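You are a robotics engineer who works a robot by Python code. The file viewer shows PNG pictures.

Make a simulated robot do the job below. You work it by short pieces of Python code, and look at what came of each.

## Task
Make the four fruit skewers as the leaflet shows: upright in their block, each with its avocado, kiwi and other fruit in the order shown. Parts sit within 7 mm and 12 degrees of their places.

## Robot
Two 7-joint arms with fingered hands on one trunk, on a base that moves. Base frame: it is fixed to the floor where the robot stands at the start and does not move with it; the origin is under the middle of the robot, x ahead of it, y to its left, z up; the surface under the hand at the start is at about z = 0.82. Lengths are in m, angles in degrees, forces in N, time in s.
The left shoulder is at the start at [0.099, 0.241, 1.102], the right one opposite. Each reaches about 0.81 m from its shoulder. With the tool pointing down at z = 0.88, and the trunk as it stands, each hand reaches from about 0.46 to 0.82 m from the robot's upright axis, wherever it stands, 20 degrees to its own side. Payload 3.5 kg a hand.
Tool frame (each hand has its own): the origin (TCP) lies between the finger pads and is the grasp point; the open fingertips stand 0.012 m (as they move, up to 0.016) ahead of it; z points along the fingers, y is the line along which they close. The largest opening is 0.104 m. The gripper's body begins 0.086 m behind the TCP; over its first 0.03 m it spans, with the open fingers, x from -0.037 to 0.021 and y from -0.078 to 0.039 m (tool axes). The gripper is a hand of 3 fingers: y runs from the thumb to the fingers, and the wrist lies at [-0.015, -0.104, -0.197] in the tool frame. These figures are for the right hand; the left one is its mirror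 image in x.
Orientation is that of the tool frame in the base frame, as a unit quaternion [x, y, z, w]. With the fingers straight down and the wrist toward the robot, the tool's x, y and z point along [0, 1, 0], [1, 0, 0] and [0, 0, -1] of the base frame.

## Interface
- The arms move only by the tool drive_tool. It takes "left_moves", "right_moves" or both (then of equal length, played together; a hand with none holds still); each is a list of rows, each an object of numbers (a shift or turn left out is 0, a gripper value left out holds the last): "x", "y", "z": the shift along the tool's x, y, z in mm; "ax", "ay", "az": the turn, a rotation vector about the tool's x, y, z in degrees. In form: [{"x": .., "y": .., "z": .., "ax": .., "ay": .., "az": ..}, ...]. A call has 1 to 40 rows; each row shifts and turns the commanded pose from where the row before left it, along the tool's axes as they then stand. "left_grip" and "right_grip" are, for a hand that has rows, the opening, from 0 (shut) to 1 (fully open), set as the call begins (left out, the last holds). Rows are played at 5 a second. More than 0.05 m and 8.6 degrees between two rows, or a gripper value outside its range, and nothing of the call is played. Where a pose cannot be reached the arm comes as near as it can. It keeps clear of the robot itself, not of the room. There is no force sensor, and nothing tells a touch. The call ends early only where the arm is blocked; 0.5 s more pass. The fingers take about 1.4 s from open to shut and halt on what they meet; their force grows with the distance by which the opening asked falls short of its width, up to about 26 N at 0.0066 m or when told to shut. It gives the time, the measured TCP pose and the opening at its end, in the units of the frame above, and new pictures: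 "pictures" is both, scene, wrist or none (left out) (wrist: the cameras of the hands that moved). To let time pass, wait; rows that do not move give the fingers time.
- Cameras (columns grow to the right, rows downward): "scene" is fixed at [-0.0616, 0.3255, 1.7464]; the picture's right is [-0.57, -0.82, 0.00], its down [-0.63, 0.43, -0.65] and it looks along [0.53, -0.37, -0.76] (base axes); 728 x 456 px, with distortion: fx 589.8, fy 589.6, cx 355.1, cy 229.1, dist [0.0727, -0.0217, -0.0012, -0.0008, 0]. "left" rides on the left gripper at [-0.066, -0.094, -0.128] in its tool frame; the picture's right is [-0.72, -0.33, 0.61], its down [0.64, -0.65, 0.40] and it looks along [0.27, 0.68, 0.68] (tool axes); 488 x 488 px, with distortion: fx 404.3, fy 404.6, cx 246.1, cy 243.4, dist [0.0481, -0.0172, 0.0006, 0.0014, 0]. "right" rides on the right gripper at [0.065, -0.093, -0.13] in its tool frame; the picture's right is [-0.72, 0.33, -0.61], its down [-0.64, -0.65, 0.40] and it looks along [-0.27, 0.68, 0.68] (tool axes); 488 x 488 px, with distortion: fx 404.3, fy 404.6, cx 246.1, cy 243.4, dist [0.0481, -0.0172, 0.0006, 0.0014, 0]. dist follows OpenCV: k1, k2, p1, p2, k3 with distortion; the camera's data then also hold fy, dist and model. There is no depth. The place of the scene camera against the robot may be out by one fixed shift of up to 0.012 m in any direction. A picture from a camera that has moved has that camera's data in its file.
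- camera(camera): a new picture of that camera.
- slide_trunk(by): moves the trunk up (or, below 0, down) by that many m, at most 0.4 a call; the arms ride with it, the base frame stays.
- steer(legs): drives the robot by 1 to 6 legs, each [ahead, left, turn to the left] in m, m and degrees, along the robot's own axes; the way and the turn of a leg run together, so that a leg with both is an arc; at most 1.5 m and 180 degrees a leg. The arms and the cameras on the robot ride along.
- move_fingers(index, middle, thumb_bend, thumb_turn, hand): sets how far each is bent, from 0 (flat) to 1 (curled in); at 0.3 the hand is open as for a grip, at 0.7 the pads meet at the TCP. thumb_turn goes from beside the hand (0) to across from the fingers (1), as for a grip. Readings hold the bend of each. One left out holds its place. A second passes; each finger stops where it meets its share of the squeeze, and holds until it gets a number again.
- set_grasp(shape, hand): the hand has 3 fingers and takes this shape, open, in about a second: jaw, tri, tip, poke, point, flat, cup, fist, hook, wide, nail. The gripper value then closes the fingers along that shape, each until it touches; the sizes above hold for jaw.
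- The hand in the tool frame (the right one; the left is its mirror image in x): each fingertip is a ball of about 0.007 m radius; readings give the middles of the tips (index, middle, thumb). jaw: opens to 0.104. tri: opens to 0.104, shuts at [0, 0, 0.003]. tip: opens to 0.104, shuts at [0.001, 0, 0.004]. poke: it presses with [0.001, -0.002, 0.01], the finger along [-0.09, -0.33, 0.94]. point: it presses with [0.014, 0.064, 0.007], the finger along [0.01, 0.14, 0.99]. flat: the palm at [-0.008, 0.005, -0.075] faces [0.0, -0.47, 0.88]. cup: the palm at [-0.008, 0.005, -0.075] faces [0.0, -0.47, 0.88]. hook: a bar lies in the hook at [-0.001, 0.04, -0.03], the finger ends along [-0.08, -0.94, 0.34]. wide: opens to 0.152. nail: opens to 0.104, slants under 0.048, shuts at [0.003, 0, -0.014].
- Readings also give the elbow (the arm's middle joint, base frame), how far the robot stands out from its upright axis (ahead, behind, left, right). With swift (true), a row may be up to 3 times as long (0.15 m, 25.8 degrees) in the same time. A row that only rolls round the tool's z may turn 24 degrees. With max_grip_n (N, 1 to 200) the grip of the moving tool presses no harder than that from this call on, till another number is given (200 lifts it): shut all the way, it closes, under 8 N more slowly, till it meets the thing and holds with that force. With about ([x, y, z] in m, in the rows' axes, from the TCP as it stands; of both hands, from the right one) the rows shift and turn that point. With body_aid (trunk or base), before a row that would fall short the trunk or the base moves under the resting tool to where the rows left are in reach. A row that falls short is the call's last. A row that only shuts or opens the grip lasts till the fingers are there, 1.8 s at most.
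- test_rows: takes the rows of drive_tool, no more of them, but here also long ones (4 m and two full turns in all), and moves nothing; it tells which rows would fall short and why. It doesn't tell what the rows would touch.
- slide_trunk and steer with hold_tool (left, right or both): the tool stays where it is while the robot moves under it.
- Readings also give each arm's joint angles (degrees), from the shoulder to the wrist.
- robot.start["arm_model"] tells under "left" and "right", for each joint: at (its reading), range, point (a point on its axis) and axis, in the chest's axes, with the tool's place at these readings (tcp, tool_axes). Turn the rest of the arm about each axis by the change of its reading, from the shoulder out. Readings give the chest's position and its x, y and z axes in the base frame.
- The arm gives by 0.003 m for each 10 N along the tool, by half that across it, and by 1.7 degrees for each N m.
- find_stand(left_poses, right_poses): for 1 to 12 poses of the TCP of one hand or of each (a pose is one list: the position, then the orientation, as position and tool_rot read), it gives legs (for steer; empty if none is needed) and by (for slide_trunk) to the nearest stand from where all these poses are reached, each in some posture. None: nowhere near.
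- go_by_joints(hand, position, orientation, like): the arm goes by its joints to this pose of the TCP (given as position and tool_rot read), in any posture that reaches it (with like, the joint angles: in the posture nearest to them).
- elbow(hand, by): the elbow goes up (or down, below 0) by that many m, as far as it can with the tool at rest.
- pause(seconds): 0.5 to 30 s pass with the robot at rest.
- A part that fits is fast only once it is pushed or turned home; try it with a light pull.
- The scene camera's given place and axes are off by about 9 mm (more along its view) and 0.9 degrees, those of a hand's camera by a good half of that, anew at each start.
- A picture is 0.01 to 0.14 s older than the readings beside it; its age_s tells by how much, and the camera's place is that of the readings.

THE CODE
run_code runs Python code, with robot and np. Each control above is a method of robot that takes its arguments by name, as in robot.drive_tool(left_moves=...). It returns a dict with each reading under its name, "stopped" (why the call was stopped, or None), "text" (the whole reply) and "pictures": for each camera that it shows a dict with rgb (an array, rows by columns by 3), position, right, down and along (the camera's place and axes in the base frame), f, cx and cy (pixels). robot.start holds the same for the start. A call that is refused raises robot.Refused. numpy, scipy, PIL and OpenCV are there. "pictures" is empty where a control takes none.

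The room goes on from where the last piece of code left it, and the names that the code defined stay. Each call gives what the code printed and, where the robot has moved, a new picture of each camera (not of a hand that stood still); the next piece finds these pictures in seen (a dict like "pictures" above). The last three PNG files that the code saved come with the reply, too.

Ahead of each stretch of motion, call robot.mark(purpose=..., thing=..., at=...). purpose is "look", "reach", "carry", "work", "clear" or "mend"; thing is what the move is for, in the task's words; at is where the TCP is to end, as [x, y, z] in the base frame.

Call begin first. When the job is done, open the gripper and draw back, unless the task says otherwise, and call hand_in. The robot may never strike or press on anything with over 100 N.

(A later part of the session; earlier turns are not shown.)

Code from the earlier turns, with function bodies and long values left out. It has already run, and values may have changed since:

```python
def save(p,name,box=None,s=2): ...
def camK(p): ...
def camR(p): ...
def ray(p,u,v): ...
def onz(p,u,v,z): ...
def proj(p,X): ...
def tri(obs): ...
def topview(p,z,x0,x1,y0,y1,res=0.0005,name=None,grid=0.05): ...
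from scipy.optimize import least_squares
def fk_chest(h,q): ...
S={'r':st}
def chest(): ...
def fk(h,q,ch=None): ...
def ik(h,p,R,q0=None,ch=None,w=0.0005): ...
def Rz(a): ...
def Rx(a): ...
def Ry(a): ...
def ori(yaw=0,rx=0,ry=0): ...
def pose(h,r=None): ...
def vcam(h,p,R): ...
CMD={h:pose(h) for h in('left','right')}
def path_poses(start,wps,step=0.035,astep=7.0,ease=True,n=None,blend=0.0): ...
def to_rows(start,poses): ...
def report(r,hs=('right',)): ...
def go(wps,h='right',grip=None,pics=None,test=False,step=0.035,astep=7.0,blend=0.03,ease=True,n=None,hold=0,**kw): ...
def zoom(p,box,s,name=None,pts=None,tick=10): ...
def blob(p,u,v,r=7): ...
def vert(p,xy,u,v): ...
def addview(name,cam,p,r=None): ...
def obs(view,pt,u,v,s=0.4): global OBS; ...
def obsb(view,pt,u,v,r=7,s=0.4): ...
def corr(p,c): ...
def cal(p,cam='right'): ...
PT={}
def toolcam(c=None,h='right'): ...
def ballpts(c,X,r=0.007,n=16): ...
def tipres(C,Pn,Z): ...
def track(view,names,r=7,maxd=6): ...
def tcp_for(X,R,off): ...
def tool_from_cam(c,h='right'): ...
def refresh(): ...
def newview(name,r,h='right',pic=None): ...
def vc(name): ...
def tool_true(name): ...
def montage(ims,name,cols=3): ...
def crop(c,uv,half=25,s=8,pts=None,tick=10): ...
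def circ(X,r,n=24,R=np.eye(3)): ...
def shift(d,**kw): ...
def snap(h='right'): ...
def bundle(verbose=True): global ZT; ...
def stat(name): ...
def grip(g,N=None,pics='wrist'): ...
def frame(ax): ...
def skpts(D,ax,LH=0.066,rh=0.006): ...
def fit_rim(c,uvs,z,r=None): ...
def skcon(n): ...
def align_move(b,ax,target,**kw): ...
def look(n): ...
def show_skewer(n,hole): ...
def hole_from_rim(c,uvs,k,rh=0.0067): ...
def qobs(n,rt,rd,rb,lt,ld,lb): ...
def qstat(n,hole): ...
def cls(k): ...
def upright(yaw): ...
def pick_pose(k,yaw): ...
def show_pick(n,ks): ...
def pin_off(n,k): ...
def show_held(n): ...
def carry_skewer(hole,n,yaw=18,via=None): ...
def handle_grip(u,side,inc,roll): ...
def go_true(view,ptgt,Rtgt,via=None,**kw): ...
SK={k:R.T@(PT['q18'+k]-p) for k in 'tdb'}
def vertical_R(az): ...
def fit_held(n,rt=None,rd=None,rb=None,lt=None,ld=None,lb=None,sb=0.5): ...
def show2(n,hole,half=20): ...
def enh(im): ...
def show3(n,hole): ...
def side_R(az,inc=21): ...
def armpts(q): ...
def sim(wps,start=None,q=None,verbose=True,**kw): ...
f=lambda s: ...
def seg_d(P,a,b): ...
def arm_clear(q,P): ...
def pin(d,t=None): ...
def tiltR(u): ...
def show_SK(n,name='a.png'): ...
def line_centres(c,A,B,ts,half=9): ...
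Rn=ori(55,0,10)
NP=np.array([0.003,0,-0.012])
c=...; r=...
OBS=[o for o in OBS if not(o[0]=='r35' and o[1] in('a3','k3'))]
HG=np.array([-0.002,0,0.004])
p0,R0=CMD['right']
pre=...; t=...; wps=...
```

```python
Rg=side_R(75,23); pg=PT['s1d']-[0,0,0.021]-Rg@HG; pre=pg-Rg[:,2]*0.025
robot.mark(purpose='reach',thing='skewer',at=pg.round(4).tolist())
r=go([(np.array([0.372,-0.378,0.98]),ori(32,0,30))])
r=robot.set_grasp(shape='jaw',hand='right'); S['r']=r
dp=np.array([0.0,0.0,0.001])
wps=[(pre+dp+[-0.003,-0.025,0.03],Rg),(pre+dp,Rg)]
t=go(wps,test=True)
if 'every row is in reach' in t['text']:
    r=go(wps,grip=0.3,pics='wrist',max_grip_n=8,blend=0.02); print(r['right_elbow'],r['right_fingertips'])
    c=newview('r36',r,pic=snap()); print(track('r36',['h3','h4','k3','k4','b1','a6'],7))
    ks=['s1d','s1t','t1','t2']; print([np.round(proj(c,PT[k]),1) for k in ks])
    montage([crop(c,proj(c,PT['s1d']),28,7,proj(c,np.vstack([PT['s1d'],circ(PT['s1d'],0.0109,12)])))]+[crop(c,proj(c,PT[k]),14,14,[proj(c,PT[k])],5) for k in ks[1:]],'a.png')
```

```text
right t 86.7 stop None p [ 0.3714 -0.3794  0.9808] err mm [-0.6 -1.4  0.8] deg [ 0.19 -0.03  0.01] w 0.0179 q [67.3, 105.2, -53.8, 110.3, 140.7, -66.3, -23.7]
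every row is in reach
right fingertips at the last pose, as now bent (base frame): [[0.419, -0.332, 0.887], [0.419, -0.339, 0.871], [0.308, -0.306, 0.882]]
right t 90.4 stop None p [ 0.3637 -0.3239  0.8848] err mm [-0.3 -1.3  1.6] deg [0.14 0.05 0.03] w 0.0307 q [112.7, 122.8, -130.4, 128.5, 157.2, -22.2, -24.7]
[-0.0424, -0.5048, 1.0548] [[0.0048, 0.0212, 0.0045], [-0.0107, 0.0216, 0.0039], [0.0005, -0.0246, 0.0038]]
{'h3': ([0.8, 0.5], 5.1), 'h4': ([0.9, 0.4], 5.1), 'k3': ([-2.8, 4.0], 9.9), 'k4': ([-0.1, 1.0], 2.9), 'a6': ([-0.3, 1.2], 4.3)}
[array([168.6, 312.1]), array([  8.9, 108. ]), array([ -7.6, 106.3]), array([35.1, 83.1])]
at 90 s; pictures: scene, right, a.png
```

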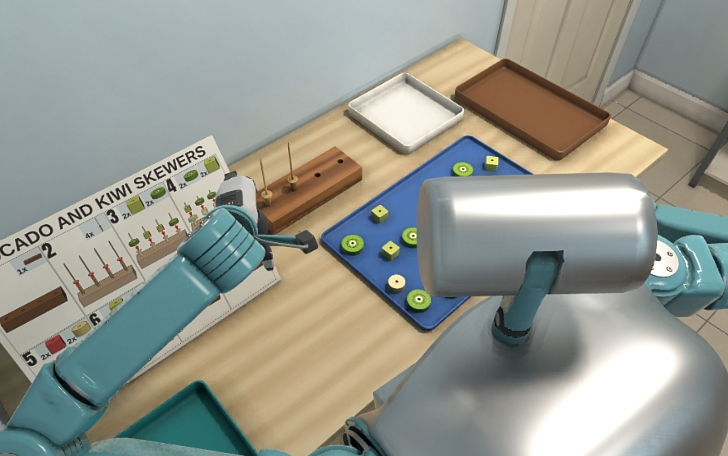

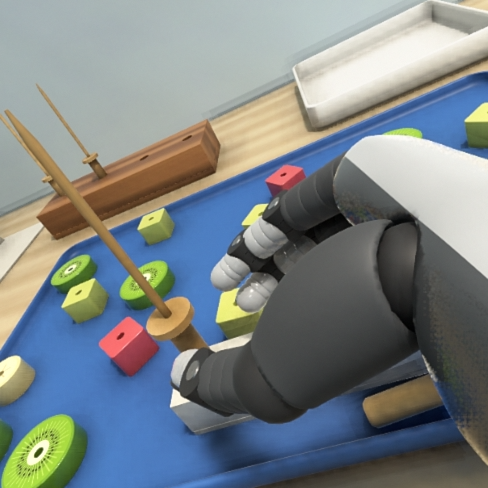

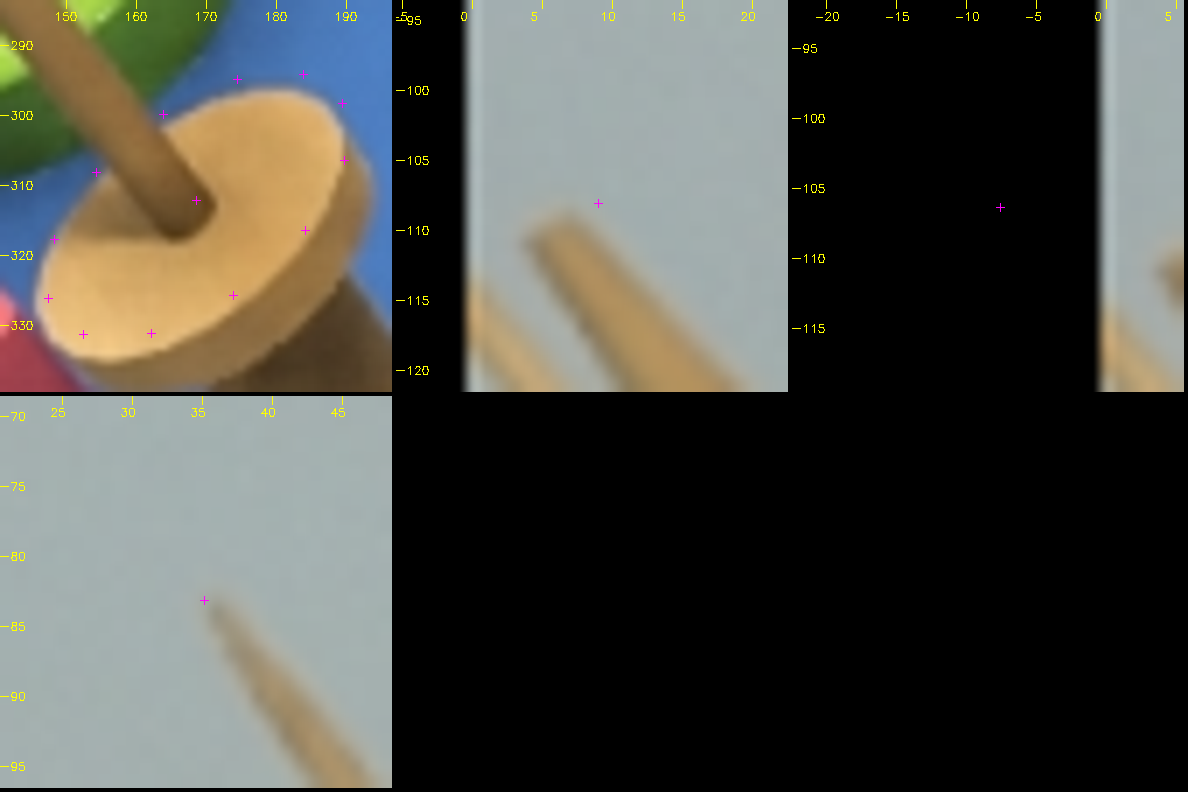

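```python
OBS=[o for o in OBS if not(o[0]=='r36' and o[1] in('k3',))]
obs('r36','s1d',167.6,315.1,0.5); obs('r36','s1t',5.7,110,0.6); obs('r36','t2',35.8,83.6,0.6)
bundle(); stat('r36')
HG=np.array([-0.002,-0.001,0.0038])
pg=PT['s1d']-[0,0,0.021]-Rg@HG
r=go_true('r36',pg,Rg,step=0.01,pics='wrist')
c=newview('r37',r,pic=snap()); print(track('r37',['h3','h4','k4','a6'],7))
print([np.round(proj(c,PT[k]),1) for k in ks])
montage([crop(c,proj(c,PT['s1d']),28,7,proj(c,np.vstack([PT['s1d'],circ(PT['s1d'],0.0109,12)])))]+[crop(c,proj(c,PT[k]),14,14,[proj(c,PT[k])],5) for k in ks[1:]],'a.png')
```

```text
right [6.7 1.9 1.1] [-0.09  0.32 -0.39] +- [0.4 0.3 0.5] [0.05 0.06 0.06]
{'a': 0.8447, 'b': 0.8408, 'h': 0.8598, 'k': 0.8368, 'o': 0.85, 'r': 0.8447, 'sd': 0.8899, 'st': 0.9876, 'zd': 0.8897, 'zt': 0.9871} cost 81.2 n 337
big [('r16', 'q16b', [1.6, -1.4]), ('r18', 'q18b', [1.5, -0.7]), ('r25', 'q24t', [-2.3, -1.4]), ('r30', 'q30t', [5.1, 0.9]), ('r6', 's2t', [-0.4, -1.0])]
r36 true [ 0.3646 -0.3231  0.8848] true-cmd mm [ 0.6 -0.5  1.6] [0.23 0.07 0.16]
right t 91.6 stop None p [ 0.3712 -0.3005  0.8718] err mm [ 0.9 -0.8  1.1] deg [0.26 0.15 0.31] w 0.0307 q [118.5, 121.9, -137.6, 130.9, 150.1, -17.3, -20.2]
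{'h3': ([-0.1, -0.5], 5.3), 'h4': ([-0.0, -0.5], 5.4), 'k4': ([-0.7, -0.5], 3.0), 'a6': ([-0.9, -0.5], 4.5)}
[array([197.6, 290.6]), array([22.2, 38.1]), array([-4.2, 89.5]), array([40.5, 64.7])]
at 92 s; pictures: scene, right, a.png
```

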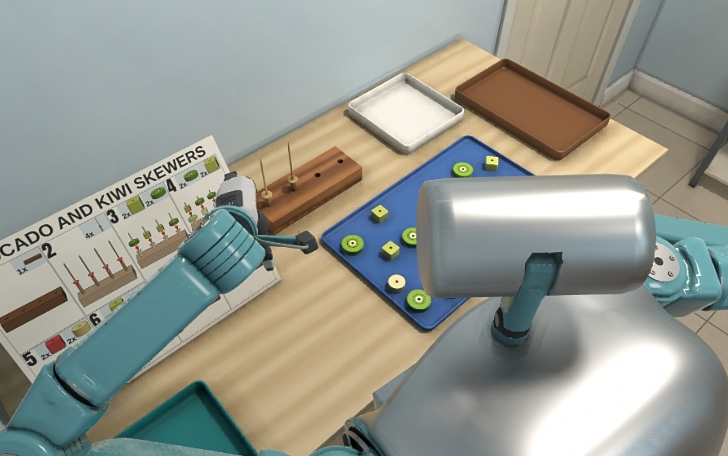

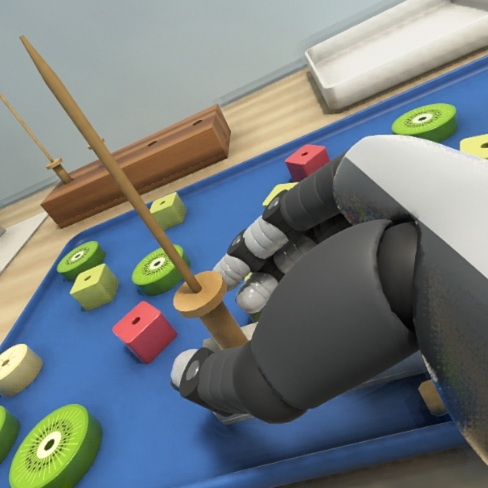

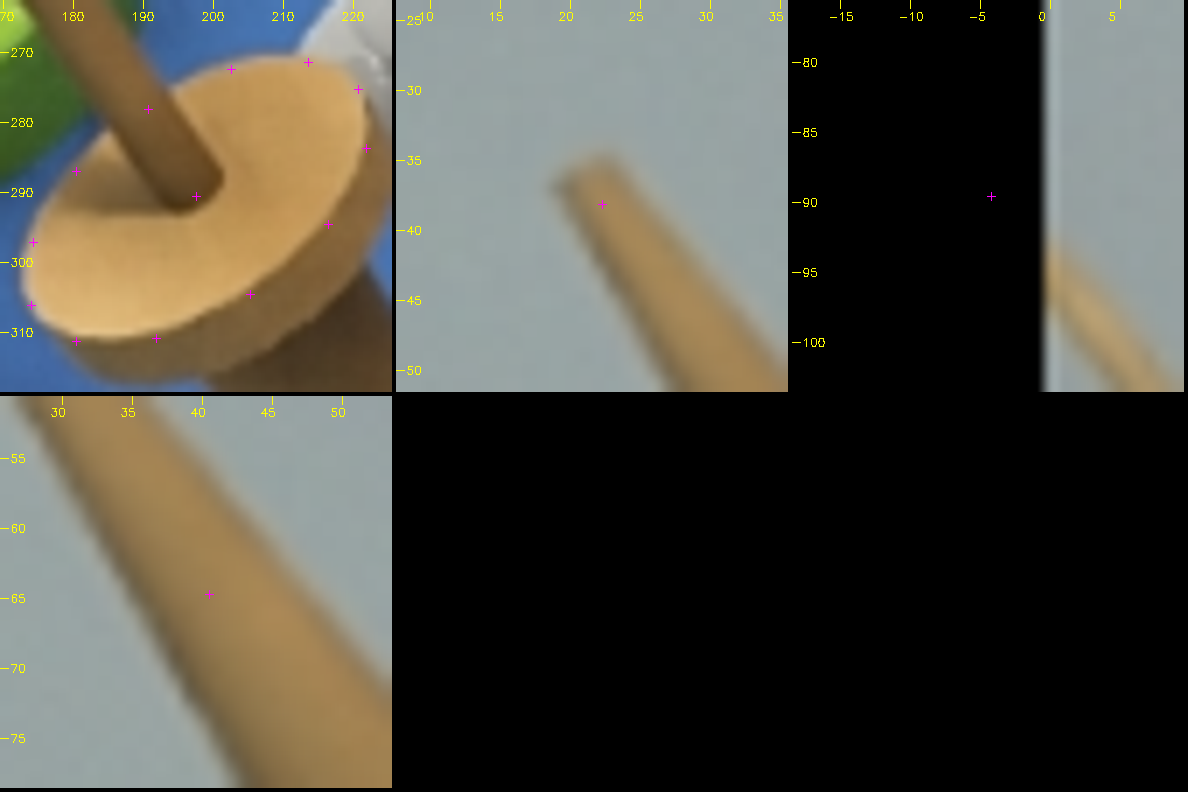

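```python
obs('r37','s1d',197.3,290,0.5); obs('r37','s1t',21.3,36.2,0.6)
bundle(); p,R=stat('r37')
gp=R.T@(PT['s1d']-[0,0,0.021]-p); print('grip point in tool',gp)
e=R@(gp-np.array([-0.002,-0.001,0.0042])); print(e)
if np.linalg.norm(e)>0.0007: r=shift(e,n=1)
r=grip(0,2)
c=newview('r38',r,pic=snap()); print(track('r38',['h3','h4','k4','a6'],7))
def show_px(c,t,d,b=None,name='a.png'):
    montage([crop(c,t,28,7,[t],10),crop(c,d,28,7,[d])]+([crop(c,b,28,7,[b])] if b is not None else []),name)
show_px(c,(21.3,36.2),(197.3,290))
```

```text
right [6.7 1.9 1.1] [-0.09  0.32 -0.39] +- [0.3 0.3 0.5] [0.05 0.06 0.06]
{'a': 0.8447, 'b': 0.8408, 'h': 0.8598, 'k': 0.8369, 'o': 0.85, 'r': 0.8447, 'sd': 0.89, 'st': 0.9877, 'zd': 0.8897, 'zt': 0.9871} cost 82.0 n 343
big [('r16', 'q16b', [1.6, -1.3]), ('r18', 'q18b', [1.5, -0.7]), ('r25', 'q24t', [-2.3, -1.4]), ('r30', 'q30t', [5.1, 0.9]), ('r6', 's2t', [-0.4, -1.0])]
r37 true [ 0.3705 -0.2994  0.8715] true-cmd mm [0.2 0.3 0.8] [0.29 0.16 0.33]
grip point in tool [-0.0016 -0.0004  0.0028]
[ 0.0003 -0.0012  0.0009]
right t 92.1 stop None p [ 0.371  -0.3015  0.8725] err mm [ 0.4 -0.6  0.9] deg [0.26 0.15 0.31] w 0.0307 q [118.4, 121.9, -137.1, 130.7, 150.2, -17.6, -20.1]
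right t 93.6 stop None p [ 0.371  -0.3016  0.8727] err mm [ 0.4 -0.7  1.1] deg [0.26 0.15 0.31] w 0.0041 q [118.3, 121.9, -137.1, 130.7, 150.2, -17.6, -20.1]
tips [[0.0055, 0.0092, 0.0051], [-0.0109, 0.0098, 0.0037], [0.0, -0.0145, 0.0036]] [0.67, 0.67, 0.67, 1.0]
{'h3': ([0.3, -0.8], 5.2), 'h4': ([0.4, -0.8], 5.2), 'k4': ([-0.4, -0.7], 3.0), 'a6': ([-0.4, -0.8], 4.5)}
at 94 s; pictures: scene, right, a.png
```

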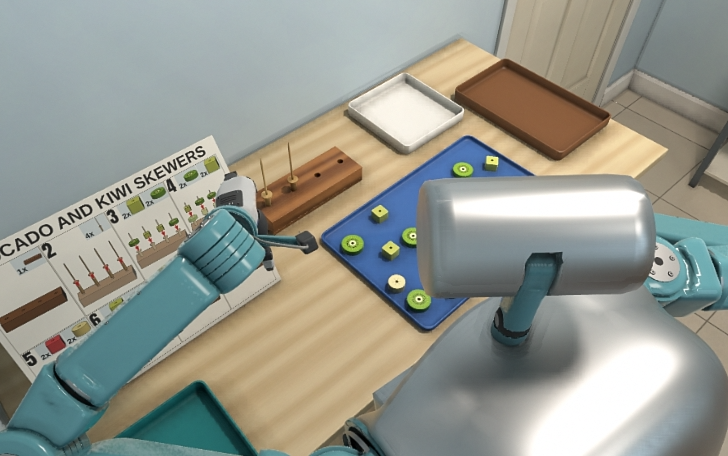

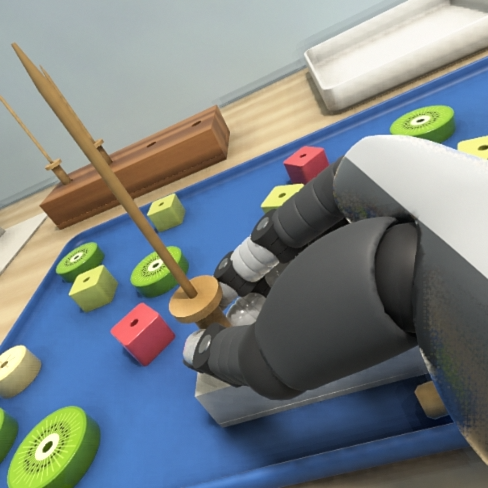

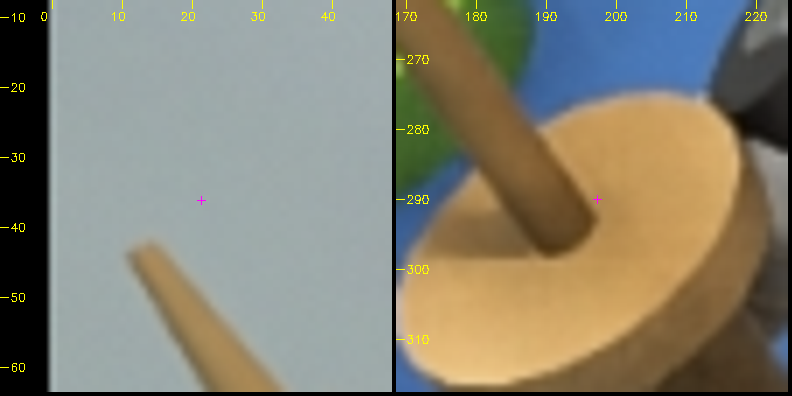

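```python
robot.mark(purpose='carry',thing='skewer',at=[0.72,-0.137,0.885])
r=shift([0,0,0.012],step=0.003,ease=False,pics='wrist'); print(r['right_fingertips'])
c=newview('r39',r,pic=snap())
show_px(c,(12.7,43.3),(193,295))
```

```text
right t 94.9 stop None p [ 0.369  -0.3009  0.8832] err mm [-1.6  0.  -0.4] deg [0.21 0.11 0.38] w 0.0045 q [115.5, 122.0, -133.3, 132.2, 149.9, -17.5, -18.1]
[[0.006, 0.0077, 0.0051], [-0.0106, 0.0112, 0.0041], [-0.0018, -0.0142, 0.0029]]
at 95 s; pictures: scene, right, a.png
```

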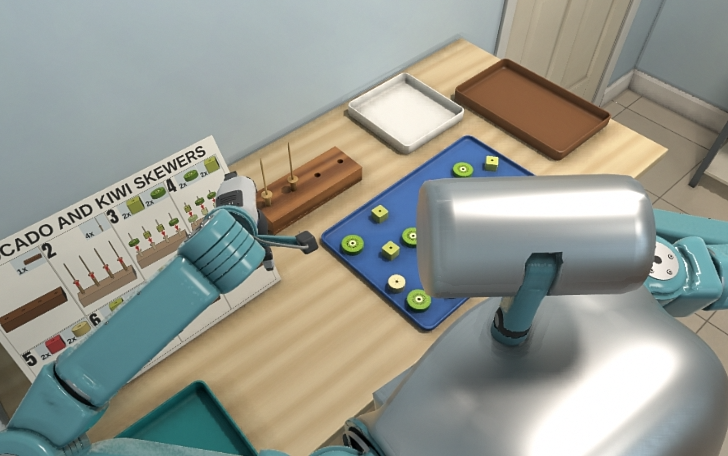

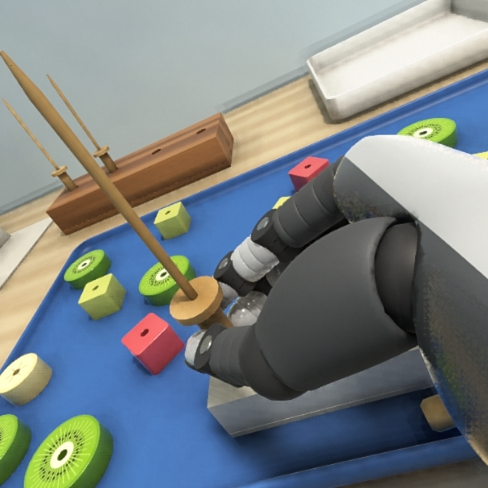

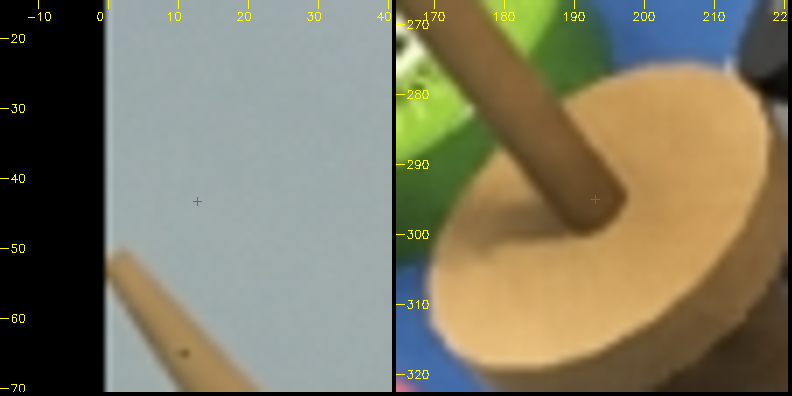

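```python
r=shift([0.0012,0,0.005],n=4,ease=False,pics='wrist'); print(r['right_fingertips'])
c=newview('r40',r,pic=snap())
show_px(c,(0.8,51.5),(193.6,296.8))
```

```text
right t 96.1 stop None p [ 0.3701 -0.3004  0.8881] err mm [-1.7  0.5 -0.5] deg [0.21 0.11 0.38] w 0.0045 q [114.5, 121.6, -131.6, 132.7, 149.9, -17.3, -17.0]
[[0.0054, 0.0087, 0.0058], [-0.0106, 0.0112, 0.0041], [-0.0018, -0.0142, 0.0029]]
at 96 s; pictures: scene, right, a.png
```

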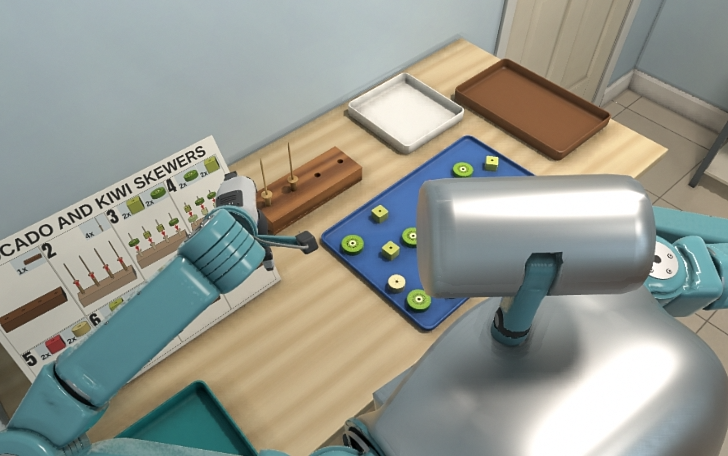

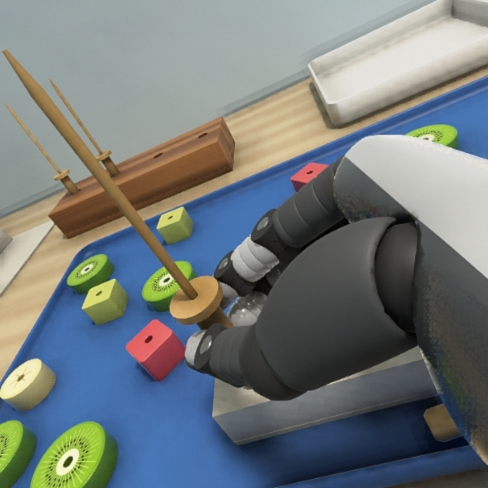

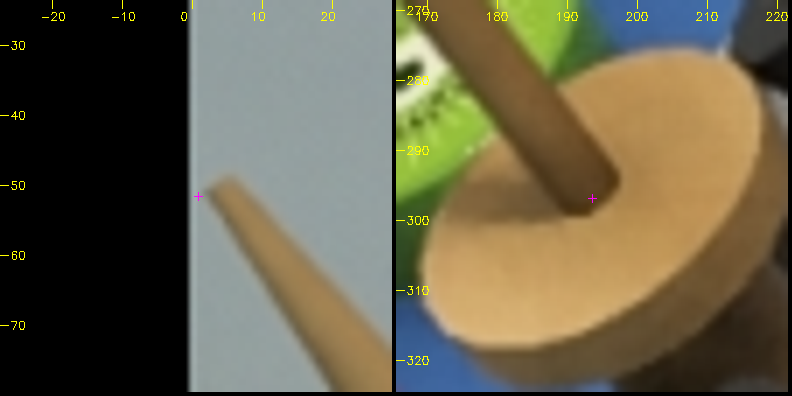

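```python
def fit_held_right(rt,rd,rb=None,gy=-0.002):
    """pose of the held skewer in the tool frame from the right camera, with the handle between the pads"""
    c=toolcam(); u0=SK['t']-SK['b']; u0/=np.linalg.norm(u0); F=frame(u0); D0_=SK['d'].copy()
    def pts(x):
        u=u0+F[:,0]*x[3]+F[:,1]*x[4]; u=u/np.linalg.norm(u); D=D0_+x[:3]; return D+0.0974*u,D,D-0.060*u
    def f(x):
        t,d,b=pts(x); o=[x[:3]/0.003,x[3:]/0.1,(proj(c,t)-rt)/0.7,(proj(c,d)-rd)/0.5,[((d+(b-d)*0.35)[1]-gy)/0.0007]]
        if rb is not None: o.append((proj(c,b)-rb)/1.0)
        return np.concatenate(o)
    s=least_squares(f,np.zeros(5),x_scale=0.001); t,d,b=pts(s.x); SK.update(t=t,d=d,b=b); print('u',(t-b)/0.1574,'d',d,'grip',d+(b-d)*0.35)
p,R=tool_true('r38'); SK={k:R.T@(PT['s1d']+[0,0,z]-p) for k,z in(('t',0.0974),('d',0),('b',-0.06))}
fit_held_right((4.2,50),(193.5,296.4),gy=-0.0023)
p0,R0=CMD['right']
Rb=vertical_R(60); pb=PT['h3']+[0,0,0.011]-Rb@SK['b']+[0.001,0,0]
up=path_poses((p0,R0),[(p0+[0,0,0.016],R0)],step=0.008,ease=False)
rest=path_poses(up[-1],[(p0+[0,0,0.032],R0),(p0+[0.06,0.005,0.045],R0),(pb+[-0.008,-0.006,0.016],Rb),(pb,Rb)],blend=0.02,step=0.03)
poses=up+rest; rows=to_rows(CMD['right'],poses); t=robot.test_rows(right_moves=rows); print(t['text'])
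if 'every row is in reach' in t['text']:
    r=robot.drive_tool(right_moves=rows); S['r']=r; CMD['right']=poses[-1]; report(r); print(r['right_elbow'],r['right_fingertips'],r['text'][-200:])
    c,cl=look(41); print(track('l41',['h4'],7)); show2(41,'h3')
```

```text
u [ 0.9208 -0.0388 -0.3881] d [ 0.0175 -0.0031 -0.0044] grip [-0.0018 -0.0023  0.0038]
right hand would fall short: row 9 (row 9: joint 5 at its end (1 is at the shoulder); short by 0.005 m and 0.0 degrees; another posture of the arm reaches the last pose; with body_aid the robot looks for a place from which the rows are in reach)
right fingertips at the last pose, as now bent (base frame): [[0.733, -0.139, 0.916], [0.73, -0.146, 0.9], [0.71, -0.131, 0.911]]
at 96 s; pictures: scene
```

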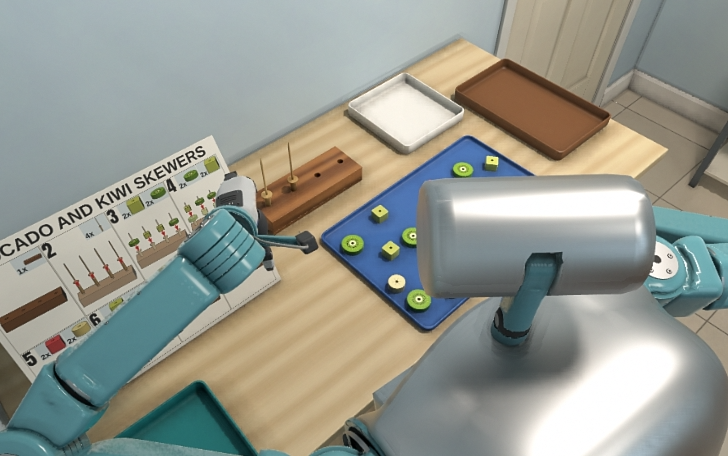

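```python
good=[]
for azb in(60,52,68,45):
  for azv in(75,65,55,45):
    for via in([0.06,0.005,0.04],[0.05,0.035,0.04],[0.08,-0.02,0.04]):
        Rb=vertical_R(azb); pb=PT['h3']+[0,0,0.011]-Rb@SK['b']+[0.001,0,0]
        rest=path_poses(up[-1],[(p0+[0,0,0.03],R0),(p0+via,vertical_R(azv)),(pb+[-0.008,-0.006,0.016],Rb),(pb,Rb)],blend=0.02,step=0.03)
        poses=up+rest
        t=robot.test_rows(right_moves=to_rows(CMD['right'],poses+[(pb-[0,0,0.032],Rb)]))
        ok='every row is in reach' in t['text']
        if ok: good.append((azb,azv,via,poses))
        print(azb,azv,via,'OK' if ok else t['text'][29:100])
  if len(good)>3: break
```

```text
60 75 [0.06, 0.005, 0.04] OK
60 75 [0.05, 0.035, 0.04] OK
60 75 [0.08, -0.02, 0.04] row 10 (row 10: joint 5 at its end (1 is at the shoulder); short by 0.0
60 65 [0.06, 0.005, 0.04] OK
60 65 [0.05, 0.035, 0.04] OK
60 65 [0.08, -0.02, 0.04] OK
60 55 [0.06, 0.005, 0.04] row 7, 20 (row 7: joint 4 at its end (1 is at the shoulder); short by 0
60 55 [0.05, 0.035, 0.04] row 6, 7 (row 6: joint 4 at its end (1 is at the shoulder); short by 0.
60 55 [0.08, -0.02, 0.04] OK
60 45 [0.06, 0.005, 0.04] row 7, 8, 9 (row 7: joint 4 at its end (1 is at the shoulder); short by
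60 45 [0.05, 0.035, 0.04] row 6, 7, 8, 9 (row 6: joint 4 at its end (1 is at the shoulder); short
60 45 [0.08, -0.02, 0.04] row 8, 21 (row 8: joint 4 at its end (1 is at the shoulder); short by 0
at 96 s; pictures: scene
```

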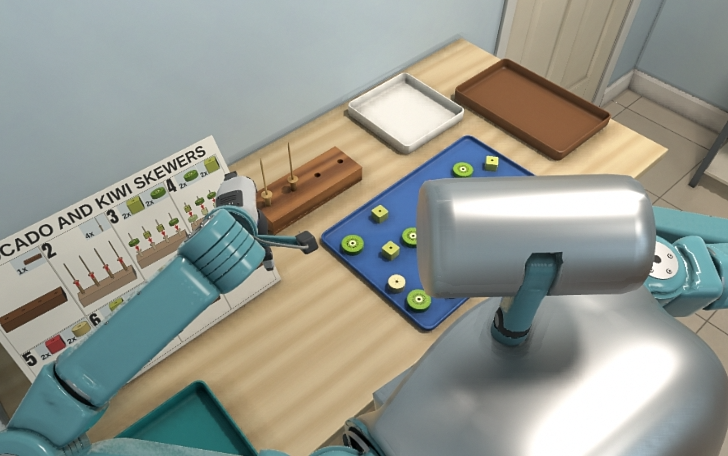

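```python
poses=[g for g in good if g[1]==65 and g[2]==[0.06,0.005,0.04]][0][3]
def play(poses,**kw):
    r=robot.drive_tool(right_moves=to_rows(CMD['right'],poses),**kw); S['r']=r; CMD['right']=poses[-1]; report(r)
    if r['stopped'] or 'out of reach' in r['text']: print('!!!',r['text']); CMD['right']=pose('right',r)
    return r
r=play(poses); print(r['right_elbow'],r['right_fingertips'])
c,cl=look(41); print(track('l41',['h4'],7)); show2(41,'h3')
```

```text
right t 102.2 stop None p [ 0.7223 -0.1411  0.9115] err mm [ 0.8 -0.6 -1.3] deg [ 0.23  0.03 -0.06] w 0.0028 q [85.5, 43.1, -87.5, 88.4, 12.2, -26.5, 149.7]
[0.3295, -0.4258, 1.0323] [[0.0056, 0.0079, 0.0047], [-0.0111, 0.0104, 0.0042], [0.0, -0.0142, 0.0038]]
{'h4': ([0.7, -0.4], 7.4)}
[([363.3, 106.0], [4.4, 50.1]), ([393.6, 172.9], [193.6, 296.4]), ([409.8, 208.3], [257.0, 380.1]), ([413.9, 213.9], [268.2, 394.2])]
at 102 s; pictures: scene, right, a.png
```

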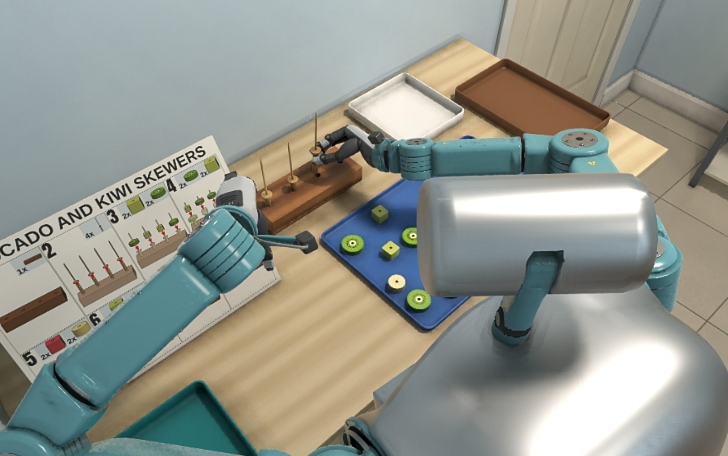

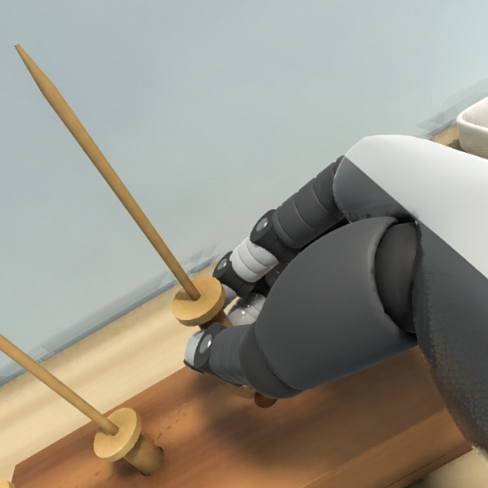

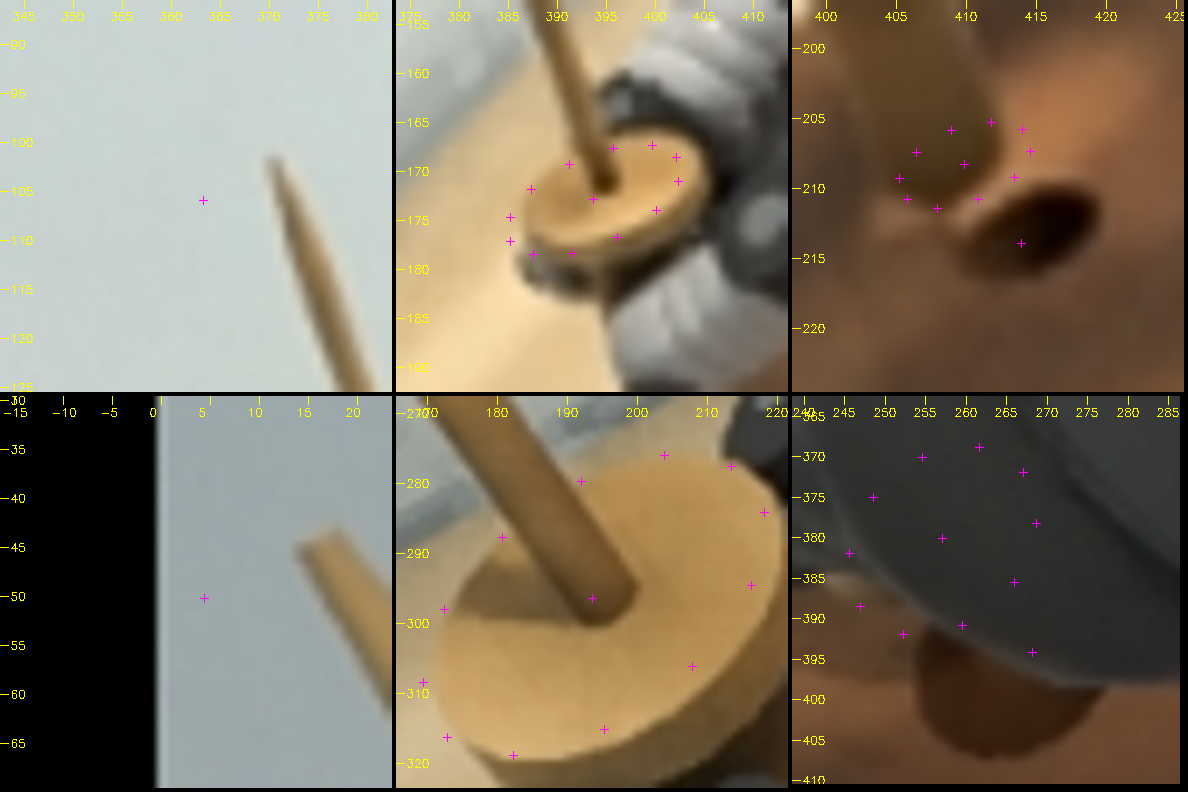

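```python
c=vc('r41'); u1=hole_from_rim(c,[(253.7,397),(255.5,403),(260,406.6),(264.5,407.3),(271,405),(277,399)],'h3'); print(u1)
obs('r41','h3',*u1,0.5); obs('l41','h3',414.4,213.2,0.4); obs('r41','d2',116.5,430.5,1.0)
qobs(41,(16.2,44.3),(196,297.4),None,(370.4,102),(395.2,171.3),(408.3,207.6))
bundle(); stat('r41'); b,ax,p=qstat(41,'h3'); print(SK)
r=align_move(b,ax,PT['h3']+[0,0,0.003],ptrue=p,n=3,pics='none')
c,cl=look(42); print(track('l42',['h4'],7)); show3(42,'h3')
```

```text
rim res [ 0.0287 -0.0309 -0.0105  0.0403 -0.0254  0.0146]
[266.3614 393.8003]
right [6.8 1.8 1. ] [-0.1   0.32 -0.4 ] +- [0.3 0.3 0.4] [0.05 0.06 0.06]
{'a': 0.8448, 'b': 0.8409, 'h': 0.8598, 'k': 0.8369, 'o': 0.8501, 'r': 0.8448, 'sd': 0.89, 'st': 0.9878, 'zd': 0.8895, 'zt': 0.9871} cost 86.1 n 356
big [('r16', 'q16b', [1.6, -1.4]), ('r18', 'q18b', [1.5, -0.7]), ('r25', 'q24t', [-2.4, -1.4]), ('r30', 'q30t', [5.1, 0.9]), ('r6', 's2t', [-0.4, -1.0])]
r41 true [ 0.7218 -0.1406  0.9124] true-cmd mm [ 0.3 -0.1 -0.4] [0.3  0.1  0.09]
tilt [-2.7466 -2.8908] bottom-hole mm [ 3.6518  1.9691 10.4492]
{'t': array([ 0.104 , -0.0088, -0.0487]), 'd': array([ 0.0167, -0.0031, -0.005 ]), 'b': array([-0.0367,  0.0004,  0.0216])}
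right t 103.1 stop None p [ 0.7198 -0.1401  0.9054] err mm [-0.1  0.2 -0.3] deg [ 0.18 -0.12 -0.12] w 0.0028 q [89.2, 42.7, -91.7, 88.6, 18.1, -28.7, 145.9]
{'h4': ([0.7, -0.3], 7.4)}
[([367.4, 112.3], [16.1, 44.2]), ([397.9, 178.2], [195.9, 297.1]), ([414.1, 212.8], [252.4, 377.6]), ([414.0, 213.8], [253.8, 377.8])]
at 103 s; pictures: scene, right, a.png
```

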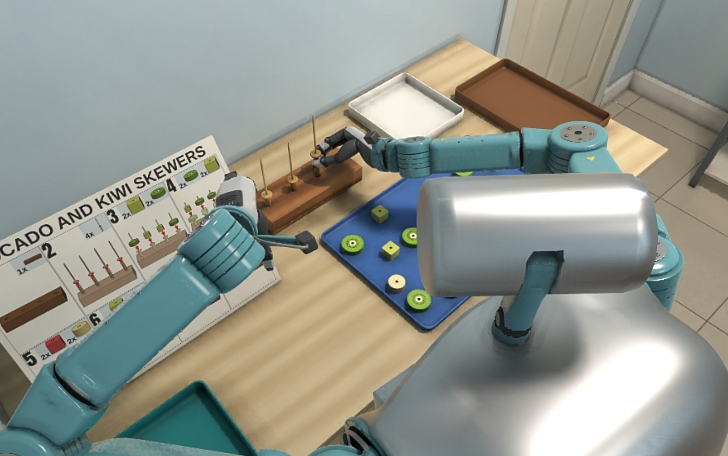

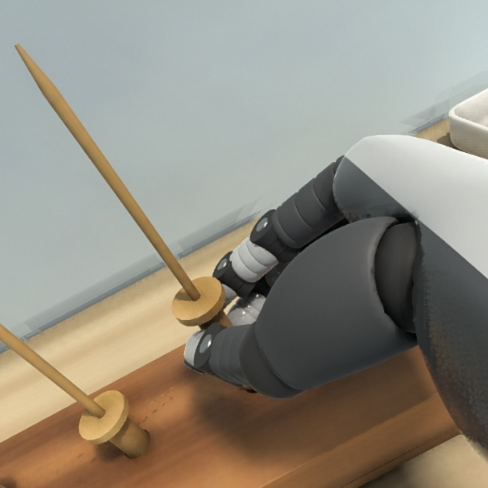

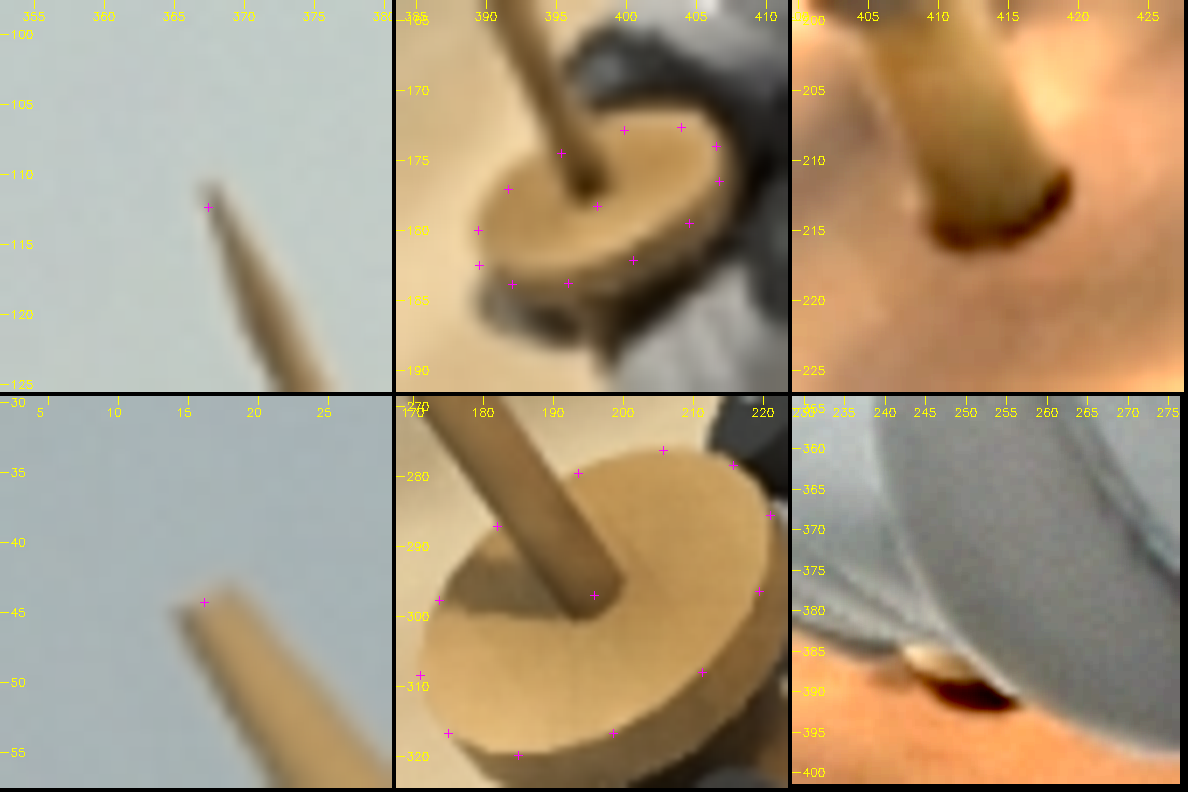

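```python
c=vc('r42'); u1=hole_from_rim(c,[(245.3,389),(248,391.3),(251.5,392.4),(256,392.3)],'h3'); print(u1)
obs('r42','h3',*u1,0.9); obs('l42','h3',414.4,213.2,0.4)
montage([crop(c,proj(c,PT['d2']),28,7,proj(c,np.vstack([PT['d2'],circ(PT['d2'],0.0109,12)]))),crop(vc('r41'),proj(vc('r41'),PT['d2']),28,7,proj(vc('r41'),np.vstack([PT['d2'],circ(PT['d2'],0.0109,12)])))],'b.png')
qobs(42,(16.3,44.2),(196,297.4),None,(367.5,111),(398,177),(413.7,211.8))
bundle(); stat('r42'); b,ax,p=qstat(42,'h3')
```

```text
rim res [-0.0064  0.0175 -0.0157  0.0045]
[255.9307 379.2943]
right [6.7 1.8 1.1] [-0.1   0.33 -0.4 ] +- [0.3 0.3 0.4] [0.05 0.06 0.06]
{'a': 0.8447, 'b': 0.8408, 'h': 0.8597, 'k': 0.8368, 'o': 0.8501, 'r': 0.8447, 'sd': 0.89, 'st': 0.9877, 'zd': 0.8894, 'zt': 0.987} cost 87.8 n 364
big [('r16', 'q16b', [1.6, -1.3]), ('r18', 'q18b', [1.5, -0.7]), ('r25', 'q24t', [-2.4, -1.4]), ('r30', 'q30t', [5.1, 0.9]), ('r6', 's2t', [-0.4, -1.0])]
r42 true [ 0.7193 -0.1399  0.9053] true-cmd mm [-0.6  0.5 -0.4] [ 0.21  0.03 -0.07]
tilt [-0.2666  0.0052] bottom-hole mm [-0.8626  0.567   3.2167]
at 103 s; pictures: b.png
```

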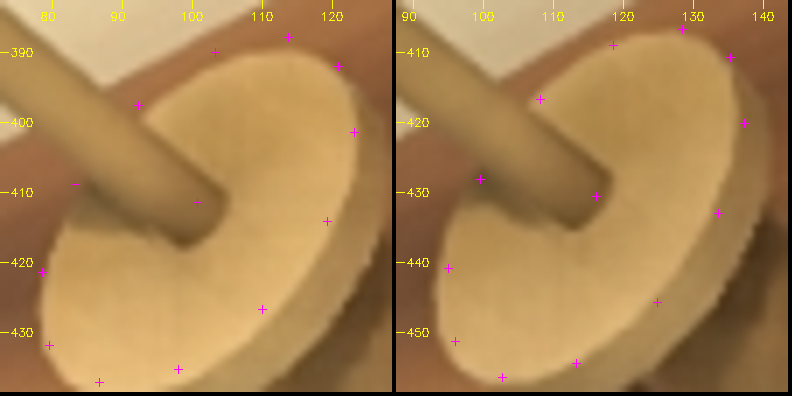

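```python
obs('r41','d2',115.2,432.4,0.6); obs('r42','d2',100.7,414,0.6)
bundle(False); b,ax,p=qstat(42,'h3'); e=b-PT['h3']
def insert(e,depth=0.0195):
    p0,R0=CMD['right']; dxy=np.r_[-e[:2],0]; tot=e[2]+depth
    robot.mark(purpose='work',thing='skewer into the block',at=(p0+dxy+[0,0,-tot]).round(4).tolist())
    return play([(p0+dxy+[0,0,-z],R0) for z in(0.0005,0.003,0.006,0.010,0.015,tot-0.0025,tot)])
if np.hypot(*e[:2])<0.0016:
    r=insert(e); print(r['right_fingertips']); c,cl=look(43); show3(43,'h3')
```

```text
tilt [-0.2903  0.0253] bottom-hole mm [-0.7734  0.4608  2.9842]
right t 104.8 stop None p [ 0.7198 -0.1412  0.8835] err mm [-0.8 -0.4  0.3] deg [ 0.14 -0.03 -0.09] w 0.0029 q [85.1, 41.9, -89.6, 86.8, 14.3, -27.4, 146.9]
[[0.0056, 0.0079, 0.0047], [-0.0111, 0.0104, 0.0042], [-0.0001, -0.0142, 0.0043]]
[([375.0, 127.2], [16.3, 44.1]), ([403.7, 190.3], [196.0, 297.2]), ([419.1, 223.6], [252.3, 377.6]), ([414.0, 213.8], [235.8, 355.4])]
at 105 s; pictures: scene, right, a.png
```

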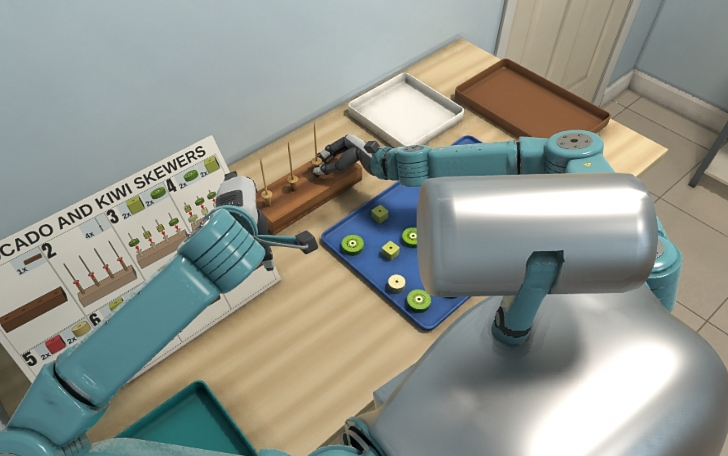

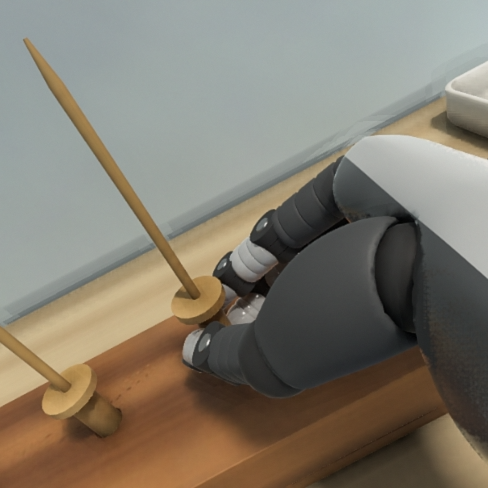

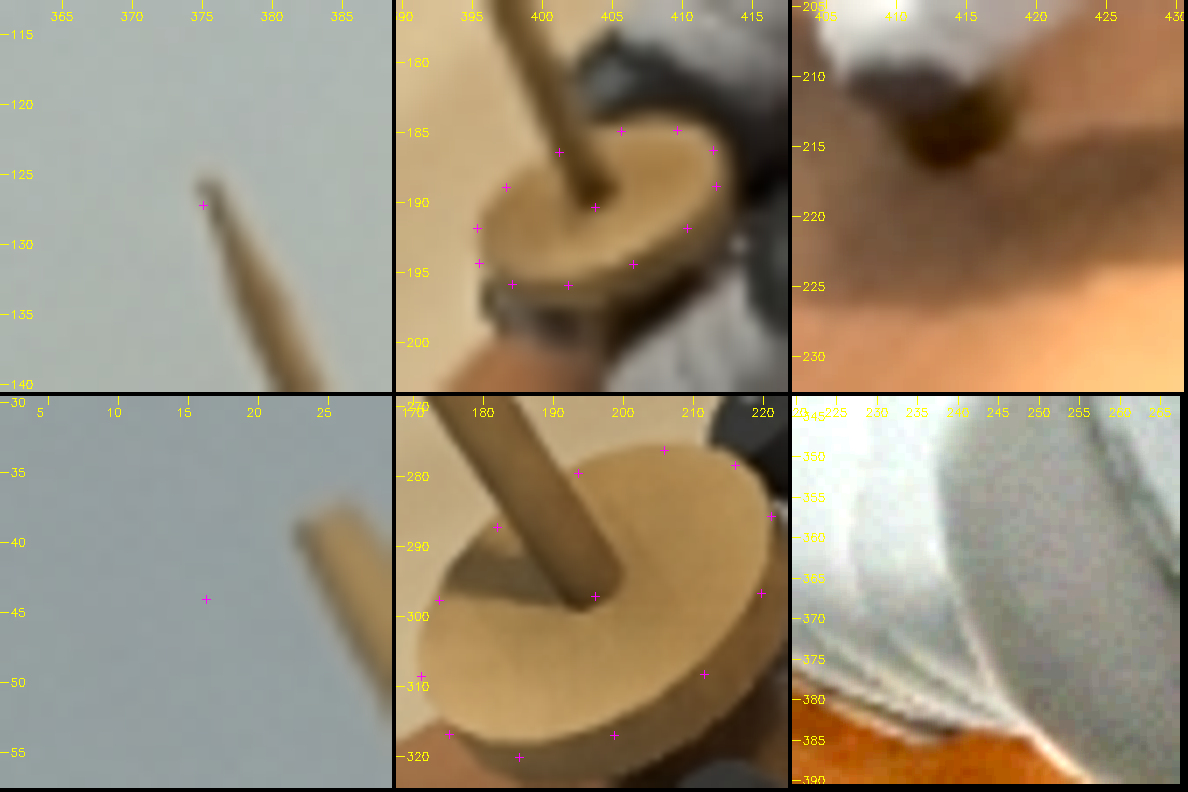

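```python
robot.mark(purpose='clear',thing='skewer',at=(CMD['right'][0]-CMD['right'][1][:,2]*0.04).round(4).tolist())
r=grip(0.3,8,pics='none')
c,cl=look(44); print(track('l44',['h4'],7))
Dn=PT['h3']+[0,0,0.030]; Tn=Dn+[0,0,0.0974]
zoom(cl,(290,110,450,300),5,'b.png',proj(cl,np.vstack([Dn,Tn,circ(Dn,0.0109,12),PT['t1'],PT['t2']])))
c=vc('r34'); zoom(c,(0,350,240,488),5,'a.png')
```

```text
right t 106.4 stop None p [ 0.7197 -0.1412  0.8836] err mm [-0.9 -0.4  0.4] deg [ 0.14 -0.03 -0.09] w 0.0319 q [85.1, 41.9, -89.6, 86.8, 14.3, -27.4, 146.9]
tips [[0.0055, 0.0233, 0.004], [-0.0106, 0.0235, 0.004], [0.0, -0.024, 0.0035]] [0.58, 0.58, 0.57, 1.0]
{}
at 107 s; pictures: scene, right, b.png, a.png
```

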